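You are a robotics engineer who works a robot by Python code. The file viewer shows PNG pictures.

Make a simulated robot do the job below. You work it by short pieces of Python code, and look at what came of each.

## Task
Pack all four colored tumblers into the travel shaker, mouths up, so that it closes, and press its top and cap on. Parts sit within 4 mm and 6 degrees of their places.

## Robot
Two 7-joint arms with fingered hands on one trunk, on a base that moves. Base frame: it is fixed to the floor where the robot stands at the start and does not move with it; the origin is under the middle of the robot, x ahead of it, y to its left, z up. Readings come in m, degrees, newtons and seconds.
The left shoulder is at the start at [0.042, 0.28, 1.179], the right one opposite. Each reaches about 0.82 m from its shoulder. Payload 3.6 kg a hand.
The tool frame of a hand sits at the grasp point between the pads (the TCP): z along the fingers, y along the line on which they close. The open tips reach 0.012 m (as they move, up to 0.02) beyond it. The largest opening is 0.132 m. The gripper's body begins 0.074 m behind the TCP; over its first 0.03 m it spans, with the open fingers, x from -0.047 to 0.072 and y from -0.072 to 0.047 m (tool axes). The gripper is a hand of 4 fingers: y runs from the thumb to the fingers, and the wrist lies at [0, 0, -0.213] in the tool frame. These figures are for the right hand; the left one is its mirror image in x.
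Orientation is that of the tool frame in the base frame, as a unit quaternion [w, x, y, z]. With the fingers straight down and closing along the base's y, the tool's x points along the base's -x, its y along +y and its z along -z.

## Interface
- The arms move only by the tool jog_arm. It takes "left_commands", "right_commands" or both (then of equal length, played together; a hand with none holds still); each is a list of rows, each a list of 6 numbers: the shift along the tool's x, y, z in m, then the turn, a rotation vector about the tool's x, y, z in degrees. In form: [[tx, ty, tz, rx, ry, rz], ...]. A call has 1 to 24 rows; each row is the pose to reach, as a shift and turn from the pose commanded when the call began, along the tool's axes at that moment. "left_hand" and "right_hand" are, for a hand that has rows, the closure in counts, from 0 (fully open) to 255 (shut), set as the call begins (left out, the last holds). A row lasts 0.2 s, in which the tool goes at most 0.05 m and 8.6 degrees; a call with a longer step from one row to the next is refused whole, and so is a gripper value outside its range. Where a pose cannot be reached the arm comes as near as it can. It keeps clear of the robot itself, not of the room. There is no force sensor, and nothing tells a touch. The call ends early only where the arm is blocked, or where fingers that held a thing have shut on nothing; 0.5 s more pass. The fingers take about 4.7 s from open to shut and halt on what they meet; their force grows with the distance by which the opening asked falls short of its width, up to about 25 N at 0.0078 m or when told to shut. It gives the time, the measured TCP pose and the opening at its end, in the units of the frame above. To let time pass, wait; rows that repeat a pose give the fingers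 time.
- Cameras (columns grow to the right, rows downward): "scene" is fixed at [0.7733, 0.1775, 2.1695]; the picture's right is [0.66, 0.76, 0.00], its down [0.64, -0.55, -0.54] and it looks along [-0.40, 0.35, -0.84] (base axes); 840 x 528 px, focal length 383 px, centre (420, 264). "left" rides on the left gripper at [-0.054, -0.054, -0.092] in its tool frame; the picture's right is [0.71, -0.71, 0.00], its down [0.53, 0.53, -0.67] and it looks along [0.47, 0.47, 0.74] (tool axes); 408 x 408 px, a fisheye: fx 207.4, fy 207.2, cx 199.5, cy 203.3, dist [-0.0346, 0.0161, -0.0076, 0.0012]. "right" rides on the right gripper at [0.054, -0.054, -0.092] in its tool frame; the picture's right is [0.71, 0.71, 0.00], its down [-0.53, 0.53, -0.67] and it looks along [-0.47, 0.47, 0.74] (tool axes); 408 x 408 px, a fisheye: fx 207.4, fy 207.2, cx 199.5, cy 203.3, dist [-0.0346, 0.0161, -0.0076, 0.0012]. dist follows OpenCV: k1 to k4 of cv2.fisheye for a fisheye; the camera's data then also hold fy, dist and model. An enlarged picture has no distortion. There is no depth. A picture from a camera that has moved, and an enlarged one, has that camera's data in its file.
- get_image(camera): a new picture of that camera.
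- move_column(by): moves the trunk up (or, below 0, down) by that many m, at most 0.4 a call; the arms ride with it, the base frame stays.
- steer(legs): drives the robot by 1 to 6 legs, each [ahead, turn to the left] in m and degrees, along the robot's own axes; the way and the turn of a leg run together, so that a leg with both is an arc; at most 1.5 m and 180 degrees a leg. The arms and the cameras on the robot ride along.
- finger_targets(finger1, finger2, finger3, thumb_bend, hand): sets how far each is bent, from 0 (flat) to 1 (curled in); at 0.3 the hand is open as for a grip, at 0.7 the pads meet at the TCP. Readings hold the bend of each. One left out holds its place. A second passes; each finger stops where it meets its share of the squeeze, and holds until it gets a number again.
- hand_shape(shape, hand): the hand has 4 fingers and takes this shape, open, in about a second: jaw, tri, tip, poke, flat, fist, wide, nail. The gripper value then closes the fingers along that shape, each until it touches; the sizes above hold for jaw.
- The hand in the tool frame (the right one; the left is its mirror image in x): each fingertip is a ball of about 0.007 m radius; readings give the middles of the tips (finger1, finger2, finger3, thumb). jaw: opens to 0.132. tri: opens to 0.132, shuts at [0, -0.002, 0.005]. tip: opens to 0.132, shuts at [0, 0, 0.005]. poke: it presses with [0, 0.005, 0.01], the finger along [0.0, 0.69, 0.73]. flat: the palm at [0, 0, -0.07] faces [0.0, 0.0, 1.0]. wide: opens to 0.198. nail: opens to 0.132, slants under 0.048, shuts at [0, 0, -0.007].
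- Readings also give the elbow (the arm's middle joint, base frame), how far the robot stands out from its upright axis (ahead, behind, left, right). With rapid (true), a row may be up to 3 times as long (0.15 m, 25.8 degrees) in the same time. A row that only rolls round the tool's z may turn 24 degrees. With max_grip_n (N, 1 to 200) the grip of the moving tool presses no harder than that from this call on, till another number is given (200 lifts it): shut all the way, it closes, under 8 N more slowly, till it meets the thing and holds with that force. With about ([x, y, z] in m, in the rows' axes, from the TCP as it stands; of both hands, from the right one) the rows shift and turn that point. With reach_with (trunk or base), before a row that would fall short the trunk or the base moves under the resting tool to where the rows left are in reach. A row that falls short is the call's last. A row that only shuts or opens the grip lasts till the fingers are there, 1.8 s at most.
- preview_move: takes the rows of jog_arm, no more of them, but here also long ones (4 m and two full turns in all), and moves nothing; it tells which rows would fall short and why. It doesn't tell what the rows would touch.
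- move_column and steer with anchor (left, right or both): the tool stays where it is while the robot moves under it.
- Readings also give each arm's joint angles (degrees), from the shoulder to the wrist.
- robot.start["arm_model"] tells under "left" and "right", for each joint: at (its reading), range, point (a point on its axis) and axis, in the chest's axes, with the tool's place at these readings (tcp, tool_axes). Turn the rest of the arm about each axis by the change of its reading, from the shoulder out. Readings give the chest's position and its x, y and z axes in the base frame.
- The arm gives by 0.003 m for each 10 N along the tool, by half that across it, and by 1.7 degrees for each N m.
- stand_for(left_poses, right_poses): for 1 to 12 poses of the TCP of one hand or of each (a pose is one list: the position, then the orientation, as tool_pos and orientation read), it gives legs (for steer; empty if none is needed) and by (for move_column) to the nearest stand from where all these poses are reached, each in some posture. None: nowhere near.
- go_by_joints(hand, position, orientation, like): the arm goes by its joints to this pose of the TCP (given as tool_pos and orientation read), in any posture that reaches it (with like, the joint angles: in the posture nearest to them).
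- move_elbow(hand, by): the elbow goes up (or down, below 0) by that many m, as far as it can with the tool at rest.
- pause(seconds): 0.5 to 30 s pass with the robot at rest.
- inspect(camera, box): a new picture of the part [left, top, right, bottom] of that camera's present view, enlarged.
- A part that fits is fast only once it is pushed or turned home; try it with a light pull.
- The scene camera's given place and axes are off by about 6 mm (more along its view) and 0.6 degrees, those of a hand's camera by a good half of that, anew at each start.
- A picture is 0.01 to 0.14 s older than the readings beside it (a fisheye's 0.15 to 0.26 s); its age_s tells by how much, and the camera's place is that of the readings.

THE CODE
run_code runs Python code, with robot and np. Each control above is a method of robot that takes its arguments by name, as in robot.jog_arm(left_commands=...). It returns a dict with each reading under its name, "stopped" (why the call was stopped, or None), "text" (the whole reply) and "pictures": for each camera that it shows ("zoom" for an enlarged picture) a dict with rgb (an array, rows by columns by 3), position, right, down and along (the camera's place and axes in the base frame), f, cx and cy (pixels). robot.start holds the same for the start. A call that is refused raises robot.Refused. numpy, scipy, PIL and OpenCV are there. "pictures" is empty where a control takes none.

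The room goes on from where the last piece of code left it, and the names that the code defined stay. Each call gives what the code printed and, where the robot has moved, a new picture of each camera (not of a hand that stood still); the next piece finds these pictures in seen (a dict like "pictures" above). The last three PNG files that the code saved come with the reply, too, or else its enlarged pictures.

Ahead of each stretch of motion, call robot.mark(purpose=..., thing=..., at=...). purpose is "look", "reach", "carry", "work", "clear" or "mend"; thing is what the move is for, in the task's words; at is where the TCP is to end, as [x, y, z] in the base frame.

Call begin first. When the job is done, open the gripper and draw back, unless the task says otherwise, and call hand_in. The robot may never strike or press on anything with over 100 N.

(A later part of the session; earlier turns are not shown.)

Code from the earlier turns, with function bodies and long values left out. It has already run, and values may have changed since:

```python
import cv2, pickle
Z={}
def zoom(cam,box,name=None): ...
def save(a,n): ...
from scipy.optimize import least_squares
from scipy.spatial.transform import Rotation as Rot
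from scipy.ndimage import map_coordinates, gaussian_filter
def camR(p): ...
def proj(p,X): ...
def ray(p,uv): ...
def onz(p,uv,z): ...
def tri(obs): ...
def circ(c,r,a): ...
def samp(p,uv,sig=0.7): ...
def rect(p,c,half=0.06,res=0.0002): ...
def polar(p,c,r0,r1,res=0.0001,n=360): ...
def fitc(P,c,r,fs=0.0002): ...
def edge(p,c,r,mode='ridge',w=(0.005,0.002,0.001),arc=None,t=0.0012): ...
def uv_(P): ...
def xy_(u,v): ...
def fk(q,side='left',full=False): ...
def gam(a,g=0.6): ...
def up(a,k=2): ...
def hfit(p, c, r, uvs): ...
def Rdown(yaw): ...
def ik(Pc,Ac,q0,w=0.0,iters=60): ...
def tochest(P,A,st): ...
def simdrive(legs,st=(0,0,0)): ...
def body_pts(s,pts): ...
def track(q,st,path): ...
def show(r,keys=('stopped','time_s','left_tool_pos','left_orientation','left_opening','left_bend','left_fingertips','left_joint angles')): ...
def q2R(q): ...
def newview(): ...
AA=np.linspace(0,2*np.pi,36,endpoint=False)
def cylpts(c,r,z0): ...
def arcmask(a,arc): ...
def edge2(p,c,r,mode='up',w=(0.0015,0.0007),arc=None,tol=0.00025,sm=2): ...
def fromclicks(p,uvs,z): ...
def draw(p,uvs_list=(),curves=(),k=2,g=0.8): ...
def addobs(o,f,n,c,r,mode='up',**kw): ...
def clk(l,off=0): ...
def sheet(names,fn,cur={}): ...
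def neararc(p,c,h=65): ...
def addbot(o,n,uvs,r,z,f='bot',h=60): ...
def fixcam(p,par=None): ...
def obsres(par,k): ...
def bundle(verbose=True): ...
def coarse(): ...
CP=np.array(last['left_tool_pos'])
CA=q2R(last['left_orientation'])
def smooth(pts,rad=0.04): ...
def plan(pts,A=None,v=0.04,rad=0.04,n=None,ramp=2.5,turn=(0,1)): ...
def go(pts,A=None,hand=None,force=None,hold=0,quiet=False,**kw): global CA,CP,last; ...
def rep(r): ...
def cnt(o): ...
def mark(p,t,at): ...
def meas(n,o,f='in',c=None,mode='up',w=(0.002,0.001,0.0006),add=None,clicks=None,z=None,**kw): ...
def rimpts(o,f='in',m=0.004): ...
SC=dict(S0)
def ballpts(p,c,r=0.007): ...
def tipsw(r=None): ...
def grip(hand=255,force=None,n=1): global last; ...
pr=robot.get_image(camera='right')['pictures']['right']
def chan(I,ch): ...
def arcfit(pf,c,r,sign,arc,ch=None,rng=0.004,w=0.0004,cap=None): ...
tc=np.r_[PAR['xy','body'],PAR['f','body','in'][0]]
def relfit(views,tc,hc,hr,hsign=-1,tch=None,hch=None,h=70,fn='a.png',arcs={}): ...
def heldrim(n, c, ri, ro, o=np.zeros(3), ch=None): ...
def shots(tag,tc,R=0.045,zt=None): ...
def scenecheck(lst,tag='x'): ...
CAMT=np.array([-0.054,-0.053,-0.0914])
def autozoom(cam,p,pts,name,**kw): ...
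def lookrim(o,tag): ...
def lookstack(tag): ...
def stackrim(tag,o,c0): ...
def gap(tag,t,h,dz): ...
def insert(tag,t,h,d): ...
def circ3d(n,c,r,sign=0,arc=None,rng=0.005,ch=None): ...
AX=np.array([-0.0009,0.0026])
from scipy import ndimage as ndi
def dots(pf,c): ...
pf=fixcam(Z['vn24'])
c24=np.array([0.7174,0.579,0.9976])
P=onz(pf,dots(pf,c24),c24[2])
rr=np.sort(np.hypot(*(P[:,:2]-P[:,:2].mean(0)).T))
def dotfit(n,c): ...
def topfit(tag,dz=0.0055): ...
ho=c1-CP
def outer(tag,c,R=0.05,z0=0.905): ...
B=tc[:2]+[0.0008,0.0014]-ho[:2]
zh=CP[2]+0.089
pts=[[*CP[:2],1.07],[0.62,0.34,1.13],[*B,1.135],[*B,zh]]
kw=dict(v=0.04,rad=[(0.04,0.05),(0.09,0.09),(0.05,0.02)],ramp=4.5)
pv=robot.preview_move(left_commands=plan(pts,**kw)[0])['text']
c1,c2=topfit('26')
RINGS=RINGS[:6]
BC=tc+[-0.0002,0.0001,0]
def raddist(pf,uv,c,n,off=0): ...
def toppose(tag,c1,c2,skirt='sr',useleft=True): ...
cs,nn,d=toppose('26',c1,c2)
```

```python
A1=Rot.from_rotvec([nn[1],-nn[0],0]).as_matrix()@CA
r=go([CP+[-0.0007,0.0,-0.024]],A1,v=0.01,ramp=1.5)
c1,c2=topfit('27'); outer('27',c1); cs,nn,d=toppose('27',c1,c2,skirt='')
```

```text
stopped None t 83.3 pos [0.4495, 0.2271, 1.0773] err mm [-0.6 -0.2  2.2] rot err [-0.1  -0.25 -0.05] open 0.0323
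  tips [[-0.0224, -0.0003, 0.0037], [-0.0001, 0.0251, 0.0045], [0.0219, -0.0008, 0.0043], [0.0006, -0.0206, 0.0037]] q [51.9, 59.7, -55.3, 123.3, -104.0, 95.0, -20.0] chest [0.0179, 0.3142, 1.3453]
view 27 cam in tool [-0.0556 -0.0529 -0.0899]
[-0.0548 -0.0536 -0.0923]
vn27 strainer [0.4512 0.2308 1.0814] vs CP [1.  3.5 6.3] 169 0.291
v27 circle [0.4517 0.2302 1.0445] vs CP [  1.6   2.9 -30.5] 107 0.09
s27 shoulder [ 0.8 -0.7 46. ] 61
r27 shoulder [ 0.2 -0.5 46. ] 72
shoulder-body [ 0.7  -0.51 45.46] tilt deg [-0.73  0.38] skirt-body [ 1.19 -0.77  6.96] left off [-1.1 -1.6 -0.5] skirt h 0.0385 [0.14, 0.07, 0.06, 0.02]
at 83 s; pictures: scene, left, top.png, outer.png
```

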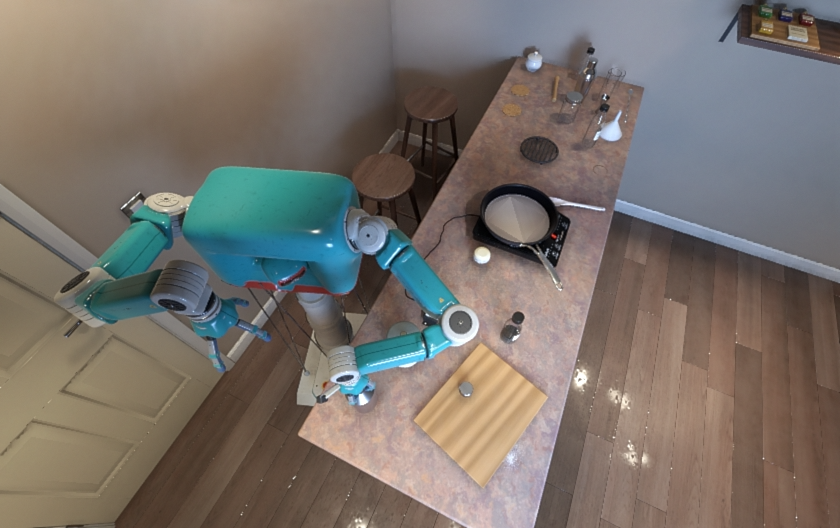

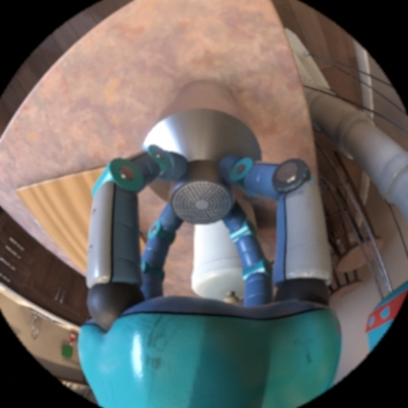

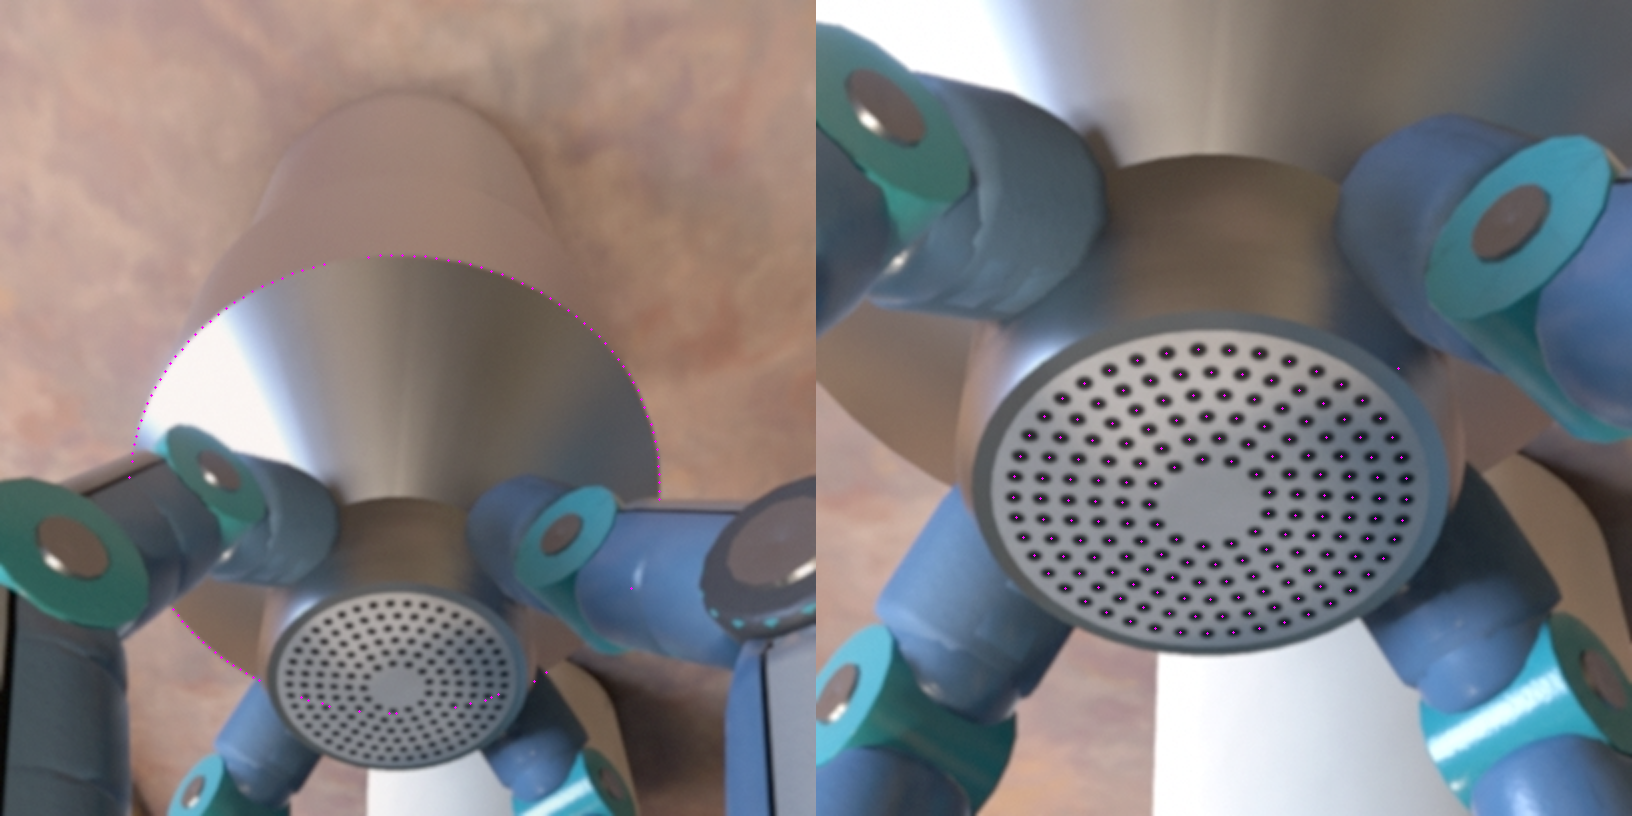

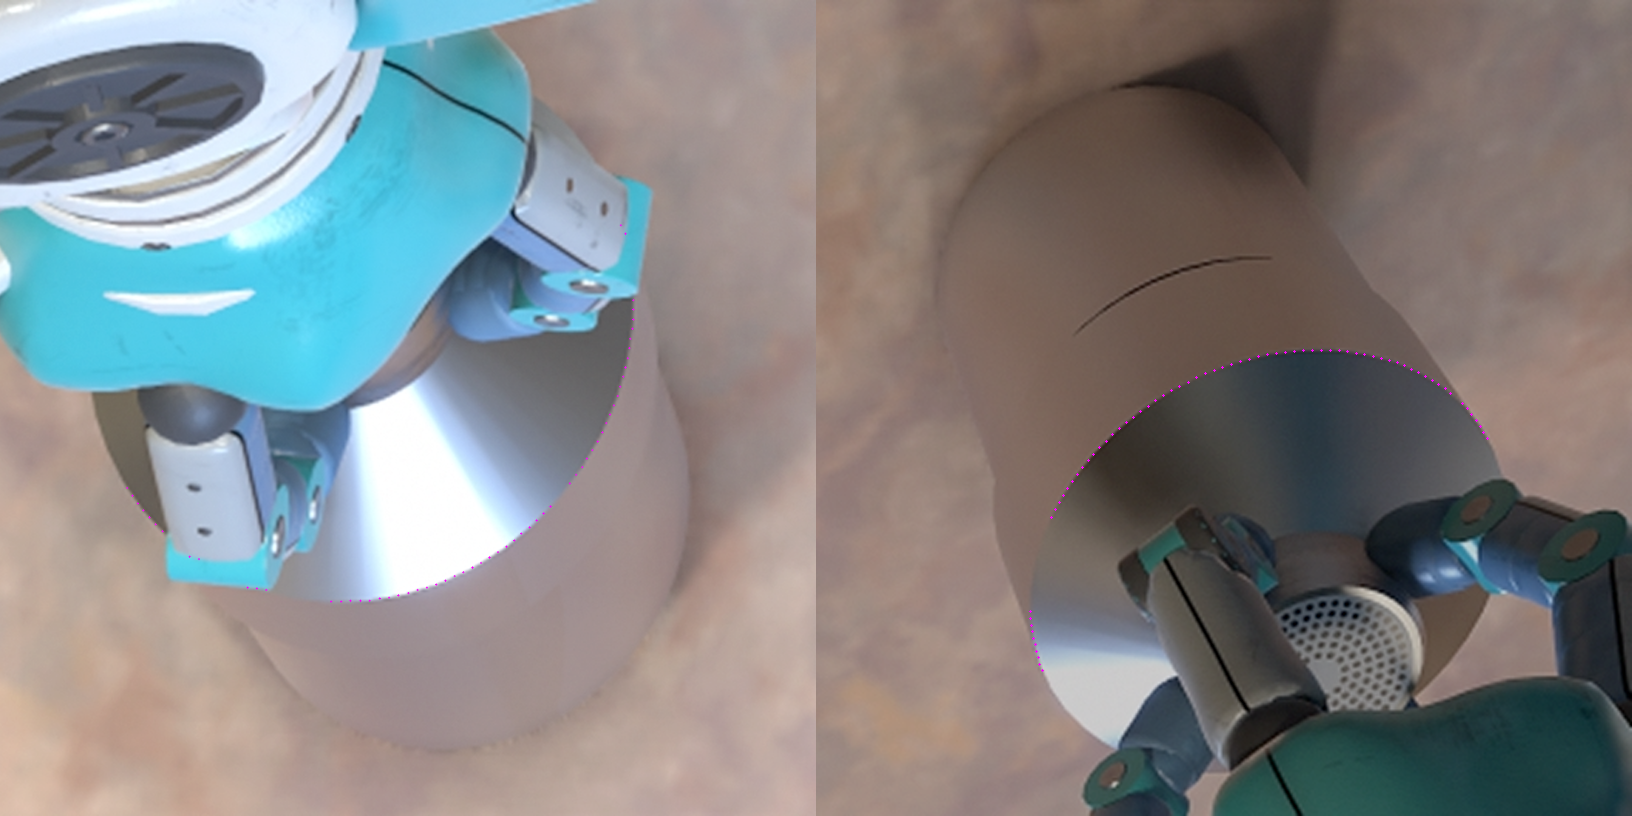

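```python
B=CP[:2]+[-0.0008,0.0005]
r=go([[*B,CP[2]-0.0015],[*B,CP[2]-0.015]],n=5,ramp=2,rad=0.0005)
c1,c2=topfit('28'); outer('28',c1); cs,nn,d=toppose('28',c1,c2,skirt='')
```

```text
stopped None t 84.8 pos [0.4498, 0.2298, 1.0616] err mm [0.5 2.  1.5] rot err [-0.07  0.11 -0.05] open 0.0322
  tips [[-0.0224, -0.0003, 0.0037], [-0.0001, 0.0251, 0.0045], [0.0219, -0.0008, 0.0043], [0.0006, -0.0206, 0.0037]] q [50.5, 59.4, -56.3, 122.5, -105.5, 93.8, -20.8] chest [0.0178, 0.3141, 1.3453]
view 28 cam in tool [-0.0553 -0.0546 -0.092 ]
[-0.0541 -0.0527 -0.0935]
vn28 strainer [0.4497 0.2316 1.0666] vs CP [0.4 3.8 6.5] 169 0.283
v28 circle [0.45   0.2309 1.0295] vs CP [  0.7   3.1 -30.6] 104 0.09
s28 shoulder [ 0.1  0.8 30.9] 61
r28 shoulder [-0.5  0.6 30.9] 76
shoulder-body [-0.01  0.78 29.9 ] tilt deg [-0.45  0.61] skirt-body [ 0.29  0.37 -8.6 ] left off [-0.2 -0.9 -1.3] skirt h 0.0385 [0.03, 0.04, 0.07, 0.02]
at 85 s; pictures: scene, left, top.png, outer.png
```

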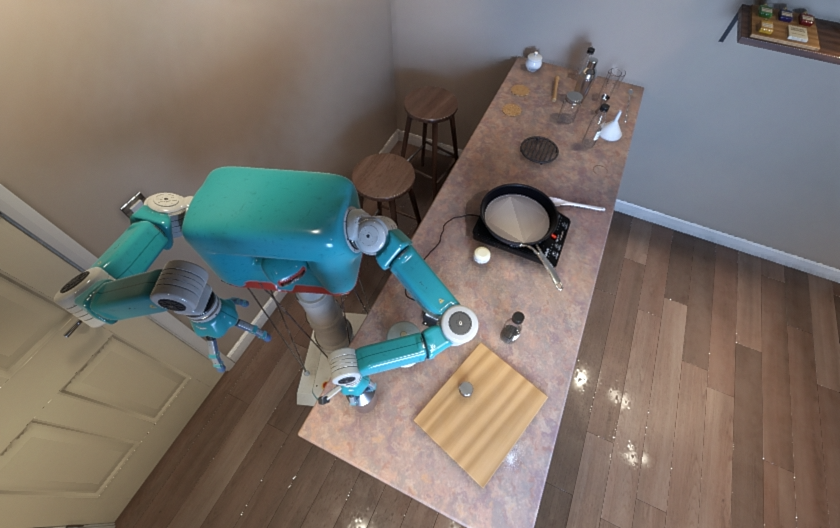

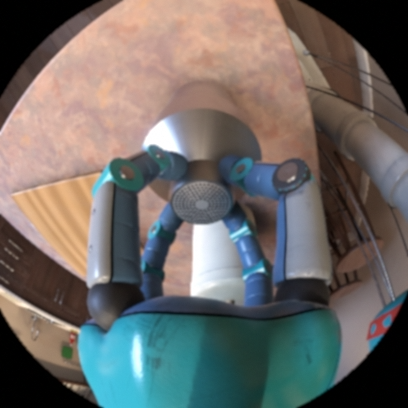

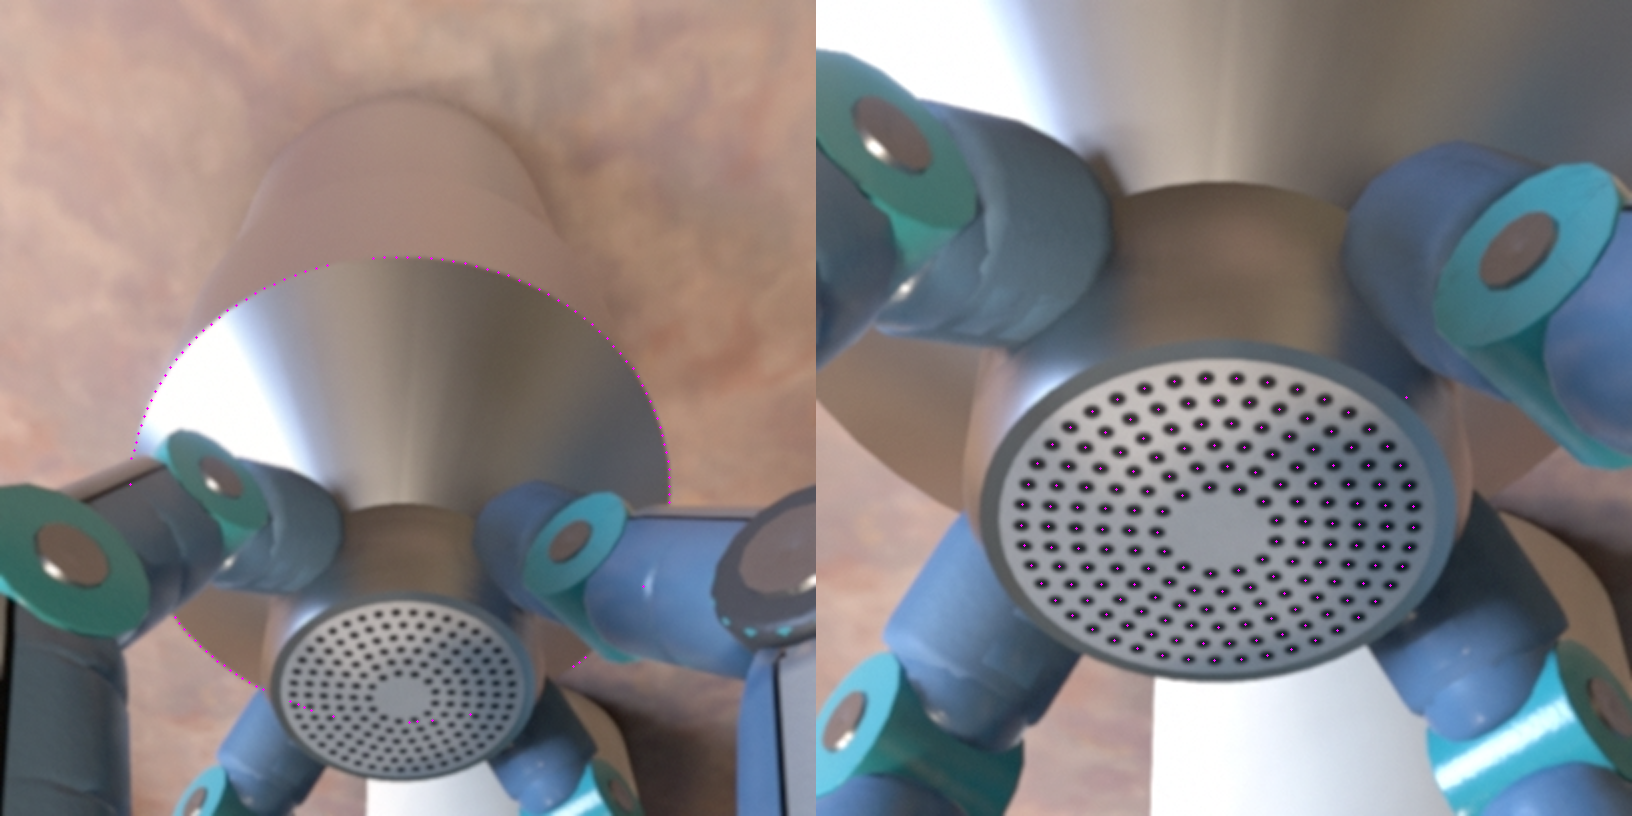

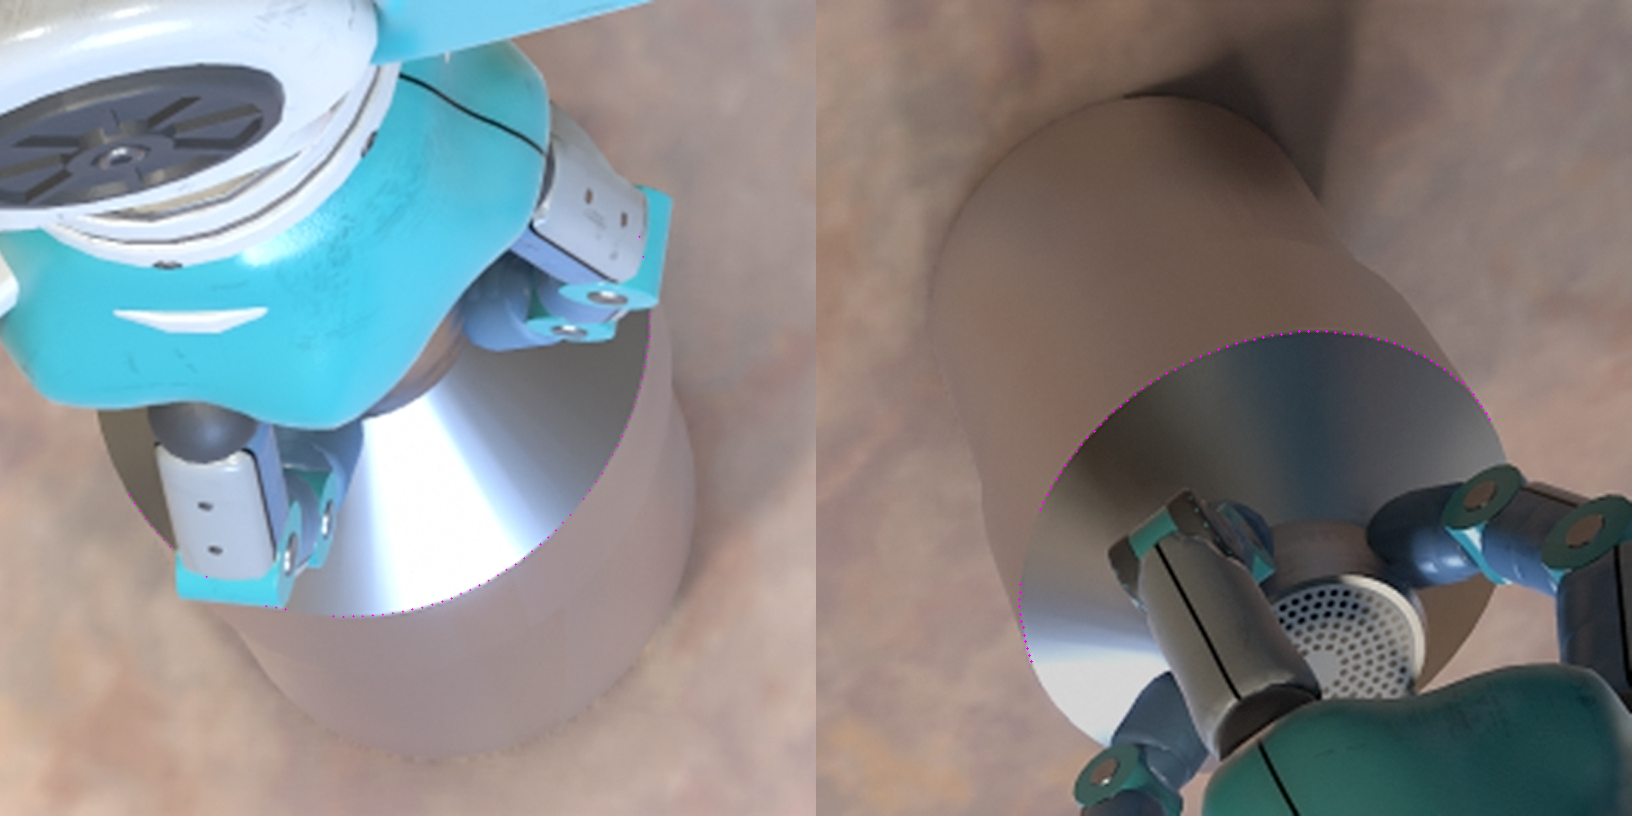

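```python
Z0=CP[2]; S0z=cs[2]
mark('work','shaker top',CP+[0,0,-0.012])
r=go([CP+[0,-0.0004,-0.008]],n=4,ramp=1)
c1,c2=topfit('29'); outer('29',c1); cs,nn,d=toppose('29',c1,c2,skirt='')
print('commanded',round((Z0-CP[2])*1000,1),'top went',round((S0z-cs[2])*1000,1))
```

```text
stopped None t 86.1 pos [0.4484, 0.2274, 1.0592] err mm [-0.9  0.   7.1] rot err [-0.05 -0.14 -0.05] open 0.0321
  tips [[-0.0224, -0.0003, 0.0037], [-0.0001, 0.0251, 0.0045], [0.0219, -0.0008, 0.0043], [0.0006, -0.0206, 0.0037]] q [50.4, 59.0, -56.6, 122.1, -106.2, 93.6, -20.9] chest [0.0172, 0.3147, 1.3466]
view 29 cam in tool [-0.0548 -0.0531 -0.092 ]
[-0.0538 -0.0537 -0.0992]
vn29 strainer [0.4501 0.2309 1.0596] vs CP [0.8 3.5 7.5] 169 0.267
v29 circle [0.4503 0.2308 1.0224] vs CP [  1.    3.4 -29.6] 116 0.08
s29 shoulder [-1.3  0.1 23.9] 61
r29 shoulder [ 2.8  0.8 23.9] 70
shoulder-body [ 0.28 -0.71 29.67] tilt deg [-0.29  0.05] skirt-body [ 0.47 -0.74 -8.83] left off [-0.2 -2.4  5.8] skirt h 0.0385 [0.24, 0.1, 0.07, 0.02]
commanded 8.0 top went 0.2
at 86 s; pictures: scene, top.png, outer.png
```

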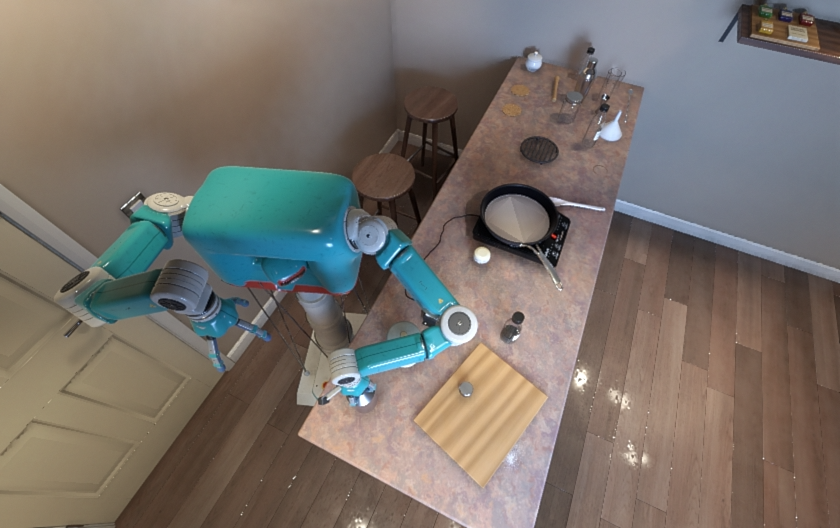

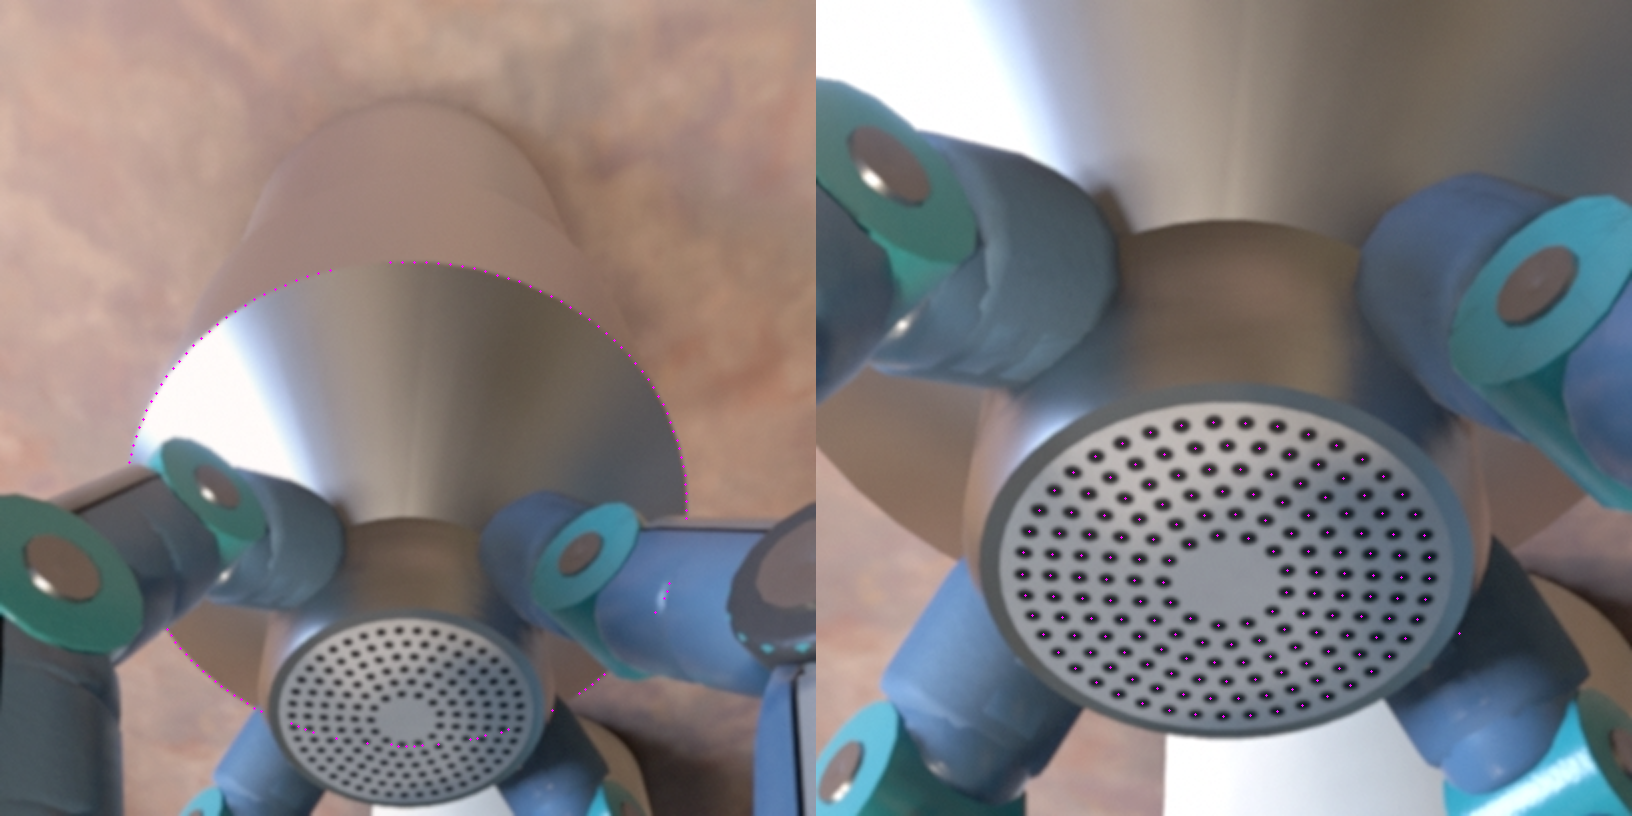

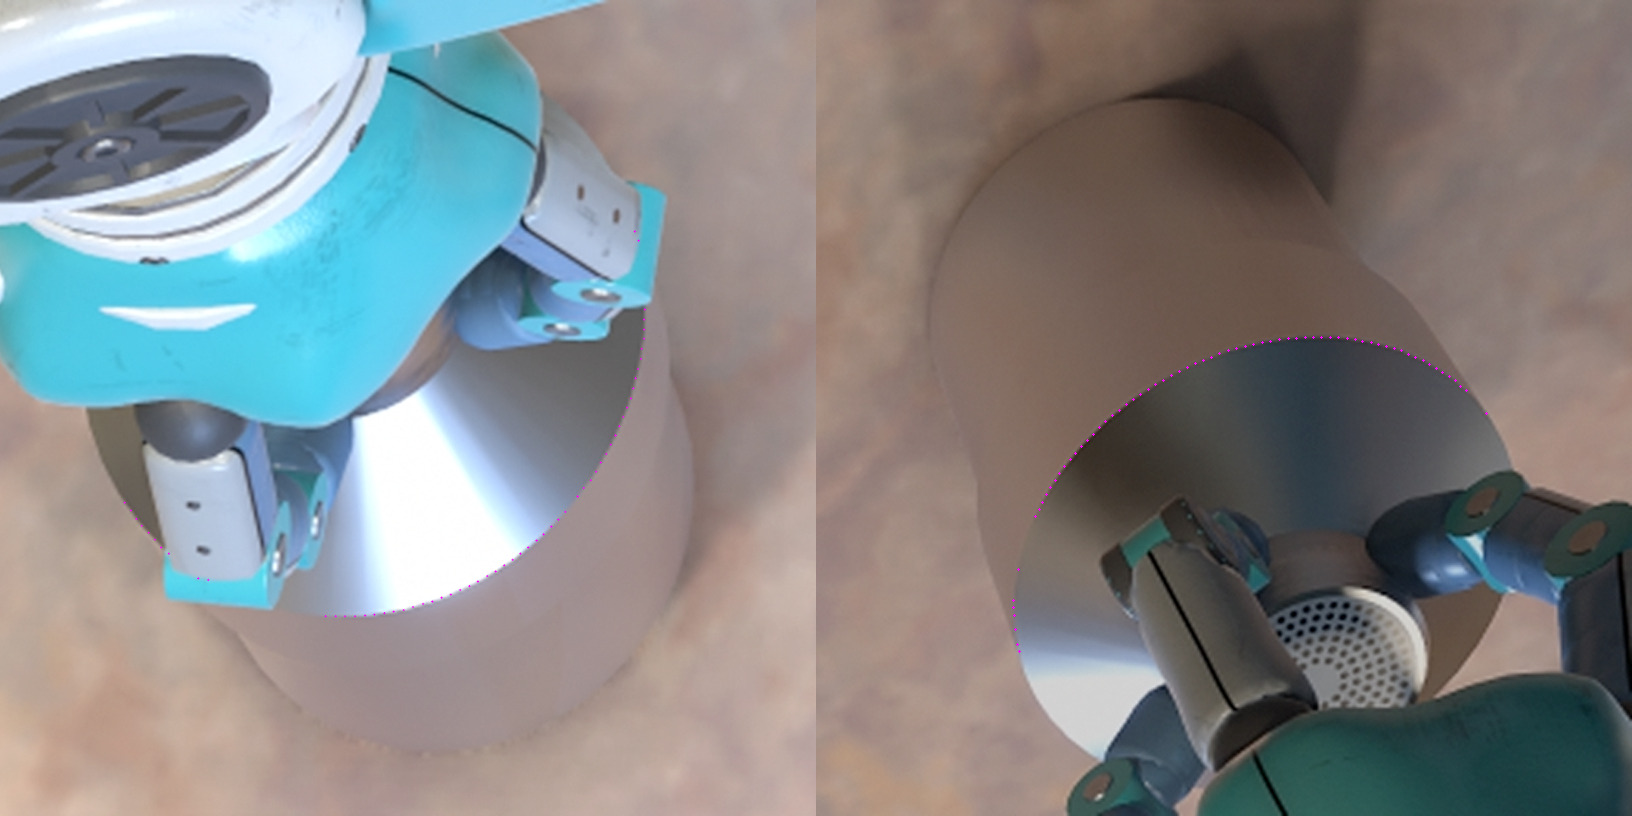

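```python
def topfit(tag,dz=0.0065):
    p=newview(); off=p['position']-(CP+CA@CAMT); print('cam off mm',np.round(off*1000,1)); c=np.r_[CP[:2]+AX,CP[2]+dz+off[2]]
    autozoom('left',p,cylpts(c-[0,0,0.02],0.046,0.905),'v'+tag); autozoom('left',p,cylpts(c,0.027,c[2]-0.015),'vn'+tag)
    for n in ('v'+tag,'vn'+tag): Z[n]['position']=CP+CA@CAMT+[0,0,off[2]-0.001]
    c2,i2=dotfit('vn'+tag,c); c1,i1=circ3d('v'+tag,c2-[0,0,0.0372],0.0431,rng=0.003); print('in hand',round((c2[2]-CP[2]-off[2]+0.001)*1000,1)); save(np.hstack([i1,i2]),'top.png'); return c1,c2
r=go([CP+[0,0.0003,-0.0055]],n=3,ramp=1)
c1,c2=topfit('30'); outer('30',c1); cs,nn,d=toppose('30',c1,c2,skirt='')
print('commanded',round((Z0-CP[2])*1000,1),'top went',round((S0z-cs[2])*1000,1))
```

```text
stopped None t 86.9 pos [0.4483, 0.2275, 1.0589] err mm [-1.  -0.2 12.3] rot err [-0.25 -0.31 -0.06] open 0.0325
  tips [[-0.0224, -0.0003, 0.0037], [-0.0001, 0.0251, 0.0045], [0.0219, -0.0008, 0.0043], [0.0006, -0.0206, 0.0037]] q [50.3, 59.0, -56.7, 122.1, -106.5, 93.5, -20.9] chest [0.0151, 0.314, 1.3469]
view 30 cam in tool [-0.0546 -0.0532 -0.0909]
cam off mm [-1.3 -0.3 12.1]
vn30 strainer [0.4504 0.2308 1.065 ] vs CP [ 1.1  3.1 18.4] 168 0.022
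v30 circle [0.4507 0.2306 1.0277] vs CP [  1.4   2.9 -18.8] 117 0.1
in hand 7.3
s30 shoulder [ 0.1  0.  29.2] 59
r30 shoulder [ 0.4 -1.7 29.2] 72
shoulder-body [ 0.55 -1.54 28.9 ] tilt deg [-0.32  0.25] skirt-body [ 0.76 -1.71 -9.6 ] left off [-0.2 -3.  -0.5] skirt h 0.0385 [0.8, 0.07, 0.08, 0.02]
commanded 13.5 top went 1.0
at 87 s; pictures: scene, top.png, outer.png
```

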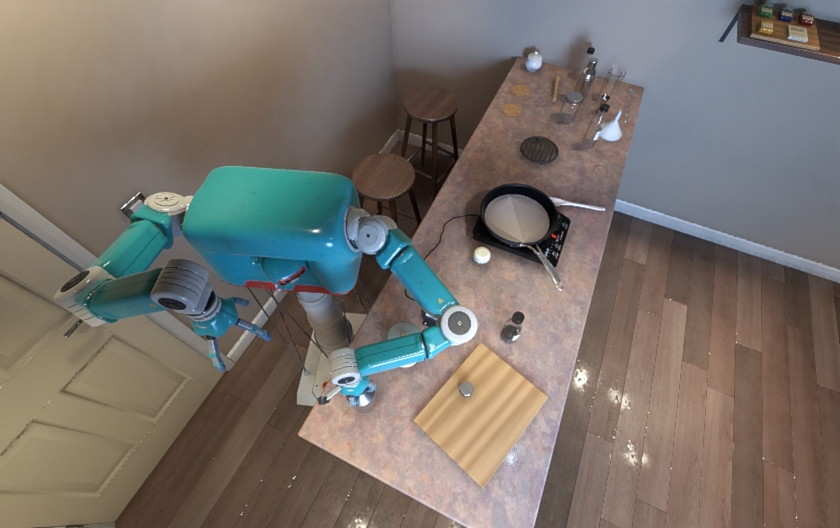

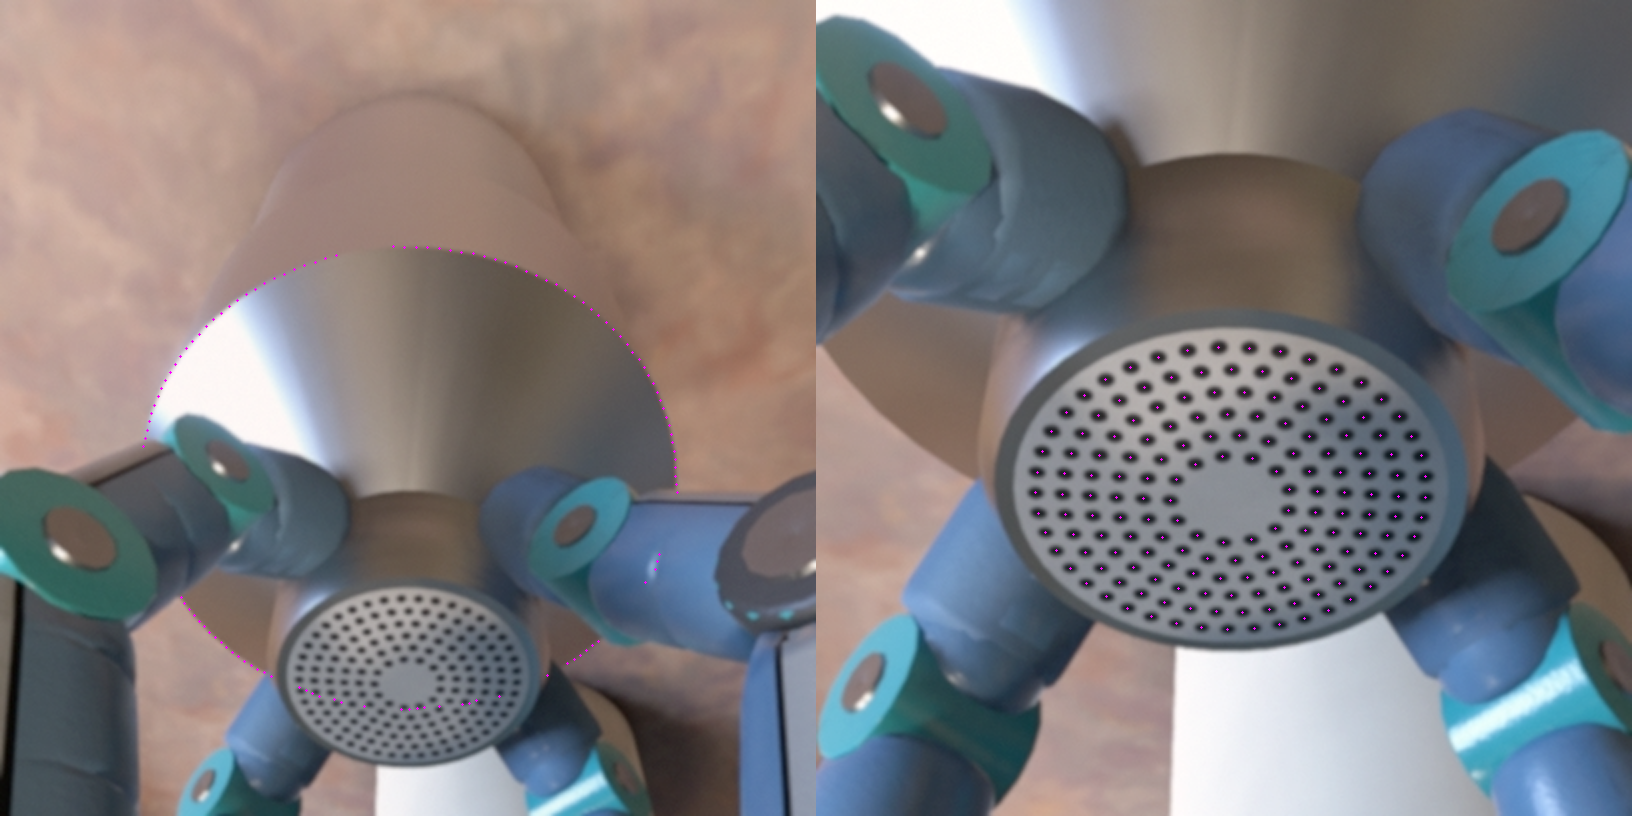

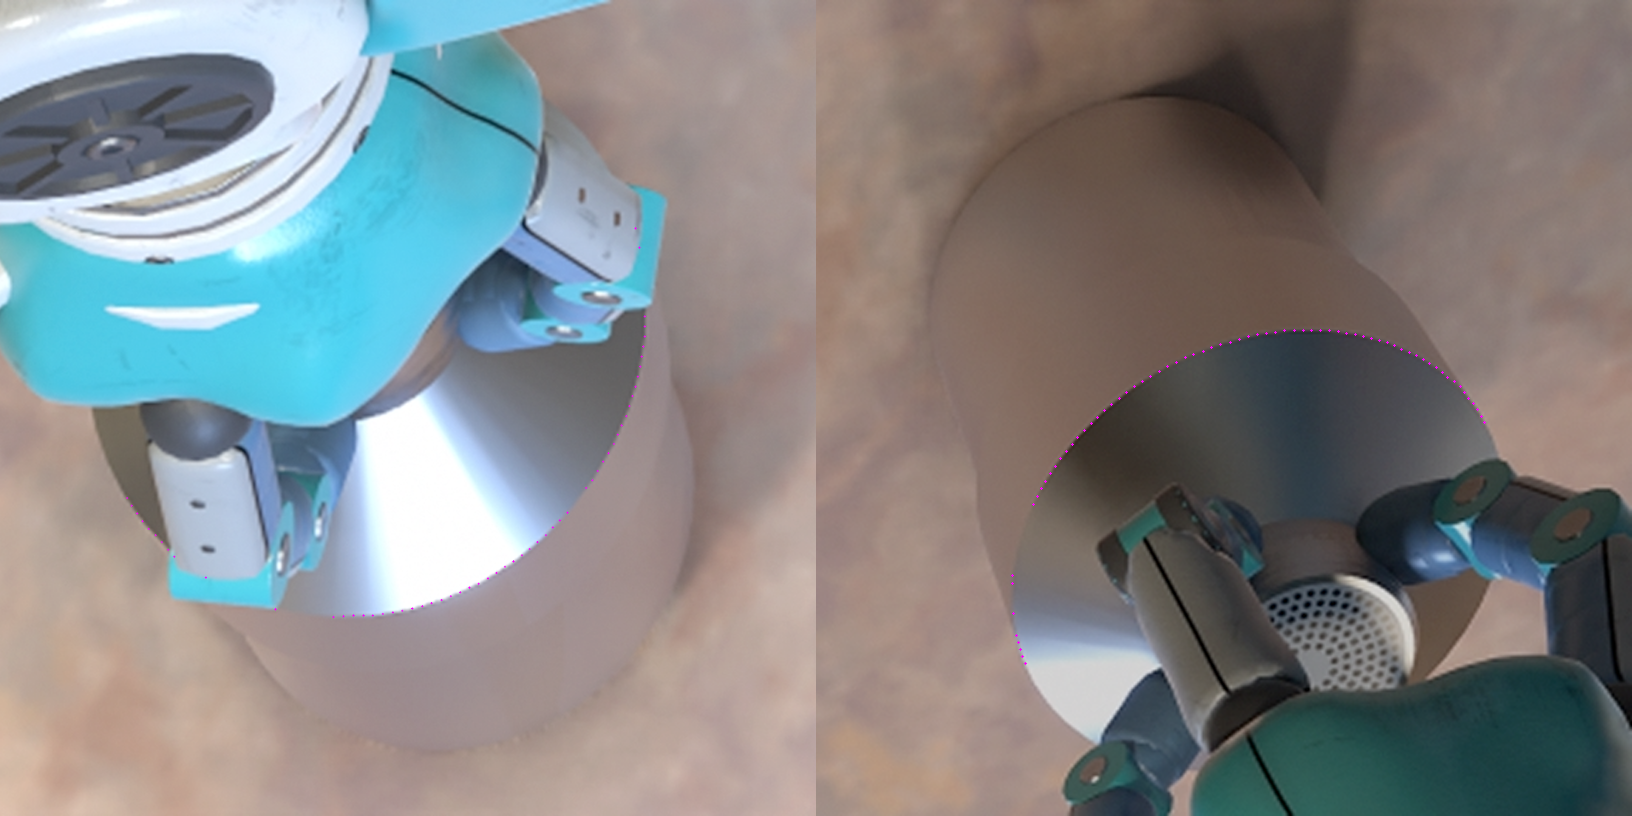

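```python
def fixedshots(tag):
    zoom('right',[232,115,285,175],'fr'+tag); zoom('scene',[340,375,390,420],'fs'+tag); zoom('left',[150,65,255,150],'fl'+tag)
def cmp(tags,fn='cmp.png'):
    def st(a):
        a=a.astype(float); lo,hi=np.percentile(a,[10,85]); return cv2.resize(np.clip((a-lo)/(hi-lo)*220,0,255).astype(np.uint8),(600,600),interpolation=cv2.INTER_CUBIC)
    save(np.vstack([np.hstack([st(Z['fr'+t]['rgb']),st(Z['fs'+t]['rgb'][:,156:684]),st(Z['fl'+t]['rgb'])]) for t in tags]),fn)
fixedshots('30')
mark('work','shaker top',[*CP[:2],Z0+0.007])
r=go([[*CP[:2],Z0+0.007]],n=6,ramp=2)
c1,c2=topfit('31'); outer('31',c1); cs,nn,d=toppose('31',c1,c2,skirt='')
fixedshots('31'); cmp(['30','31'])
def bodybot(tag):
    pf=fixcam(Z['r'+tag]); a=np.radians(np.linspace(*neararc(pf,BC,50),60)); sc=[]; zs=np.arange(0.9,0.925,0.0002)
    for z in zs:
        sc.append((samp(pf,proj(pf,circ([*BC[:2],z],0.0394,a))).sum(-1)-samp(pf,proj(pf,circ([*BC[:2],z],0.0404,a))).sum(-1)))
    sc=np.abs(np.array(sc)).mean(1); return round(zs[sc.argmax()],4)
print('body bottom',[bodybot(t) for t in ('26','27','28','31')])
```

```text
stopped None t 88.4 pos [0.4496, 0.228, 1.0644] err mm [ 0.3  0.3 -2.7] rot err [0.13 0.28 0.1 ] open 0.032
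  tips [[-0.0224, -0.0003, 0.0037], [-0.0001, 0.0251, 0.0045], [0.0219, -0.0008, 0.0043], [0.0006, -0.0206, 0.0037]] q [50.9, 59.4, -56.1, 122.5, -104.9, 94.2, -20.6] chest [0.0174, 0.3138, 1.3466]
view 31 cam in tool [-0.0551 -0.054  -0.0925]
cam off mm [ 0.9 -1.4 -1.8]
vn31 strainer [0.4497 0.2315 1.0705] vs CP [0.4 3.8 3.4] 168 0.015
v31 circle [0.4499 0.2311 1.033 ] vs CP [  0.6   3.4 -34. ] 105 0.12
in hand 6.2
s31 shoulder [ 0.9  0.7 34.5] 56
r31 shoulder [-1.4  0.8 34.5] 75
shoulder-body [-0.01  1.43 31.43] tilt deg [-0.19  0.61] skirt-body [ 0.12  1.01 -7.07] left off [-0.1 -0.4 -3.5] skirt h 0.0385 [0.35, 0.08, 0.07, 0.03]
body bottom [np.float64(0.9048), np.float64(0.9052), np.float64(0.9092), np.float64(0.911)]
at 89 s; pictures: scene, left, top.png, outer.png, cmp.png
```

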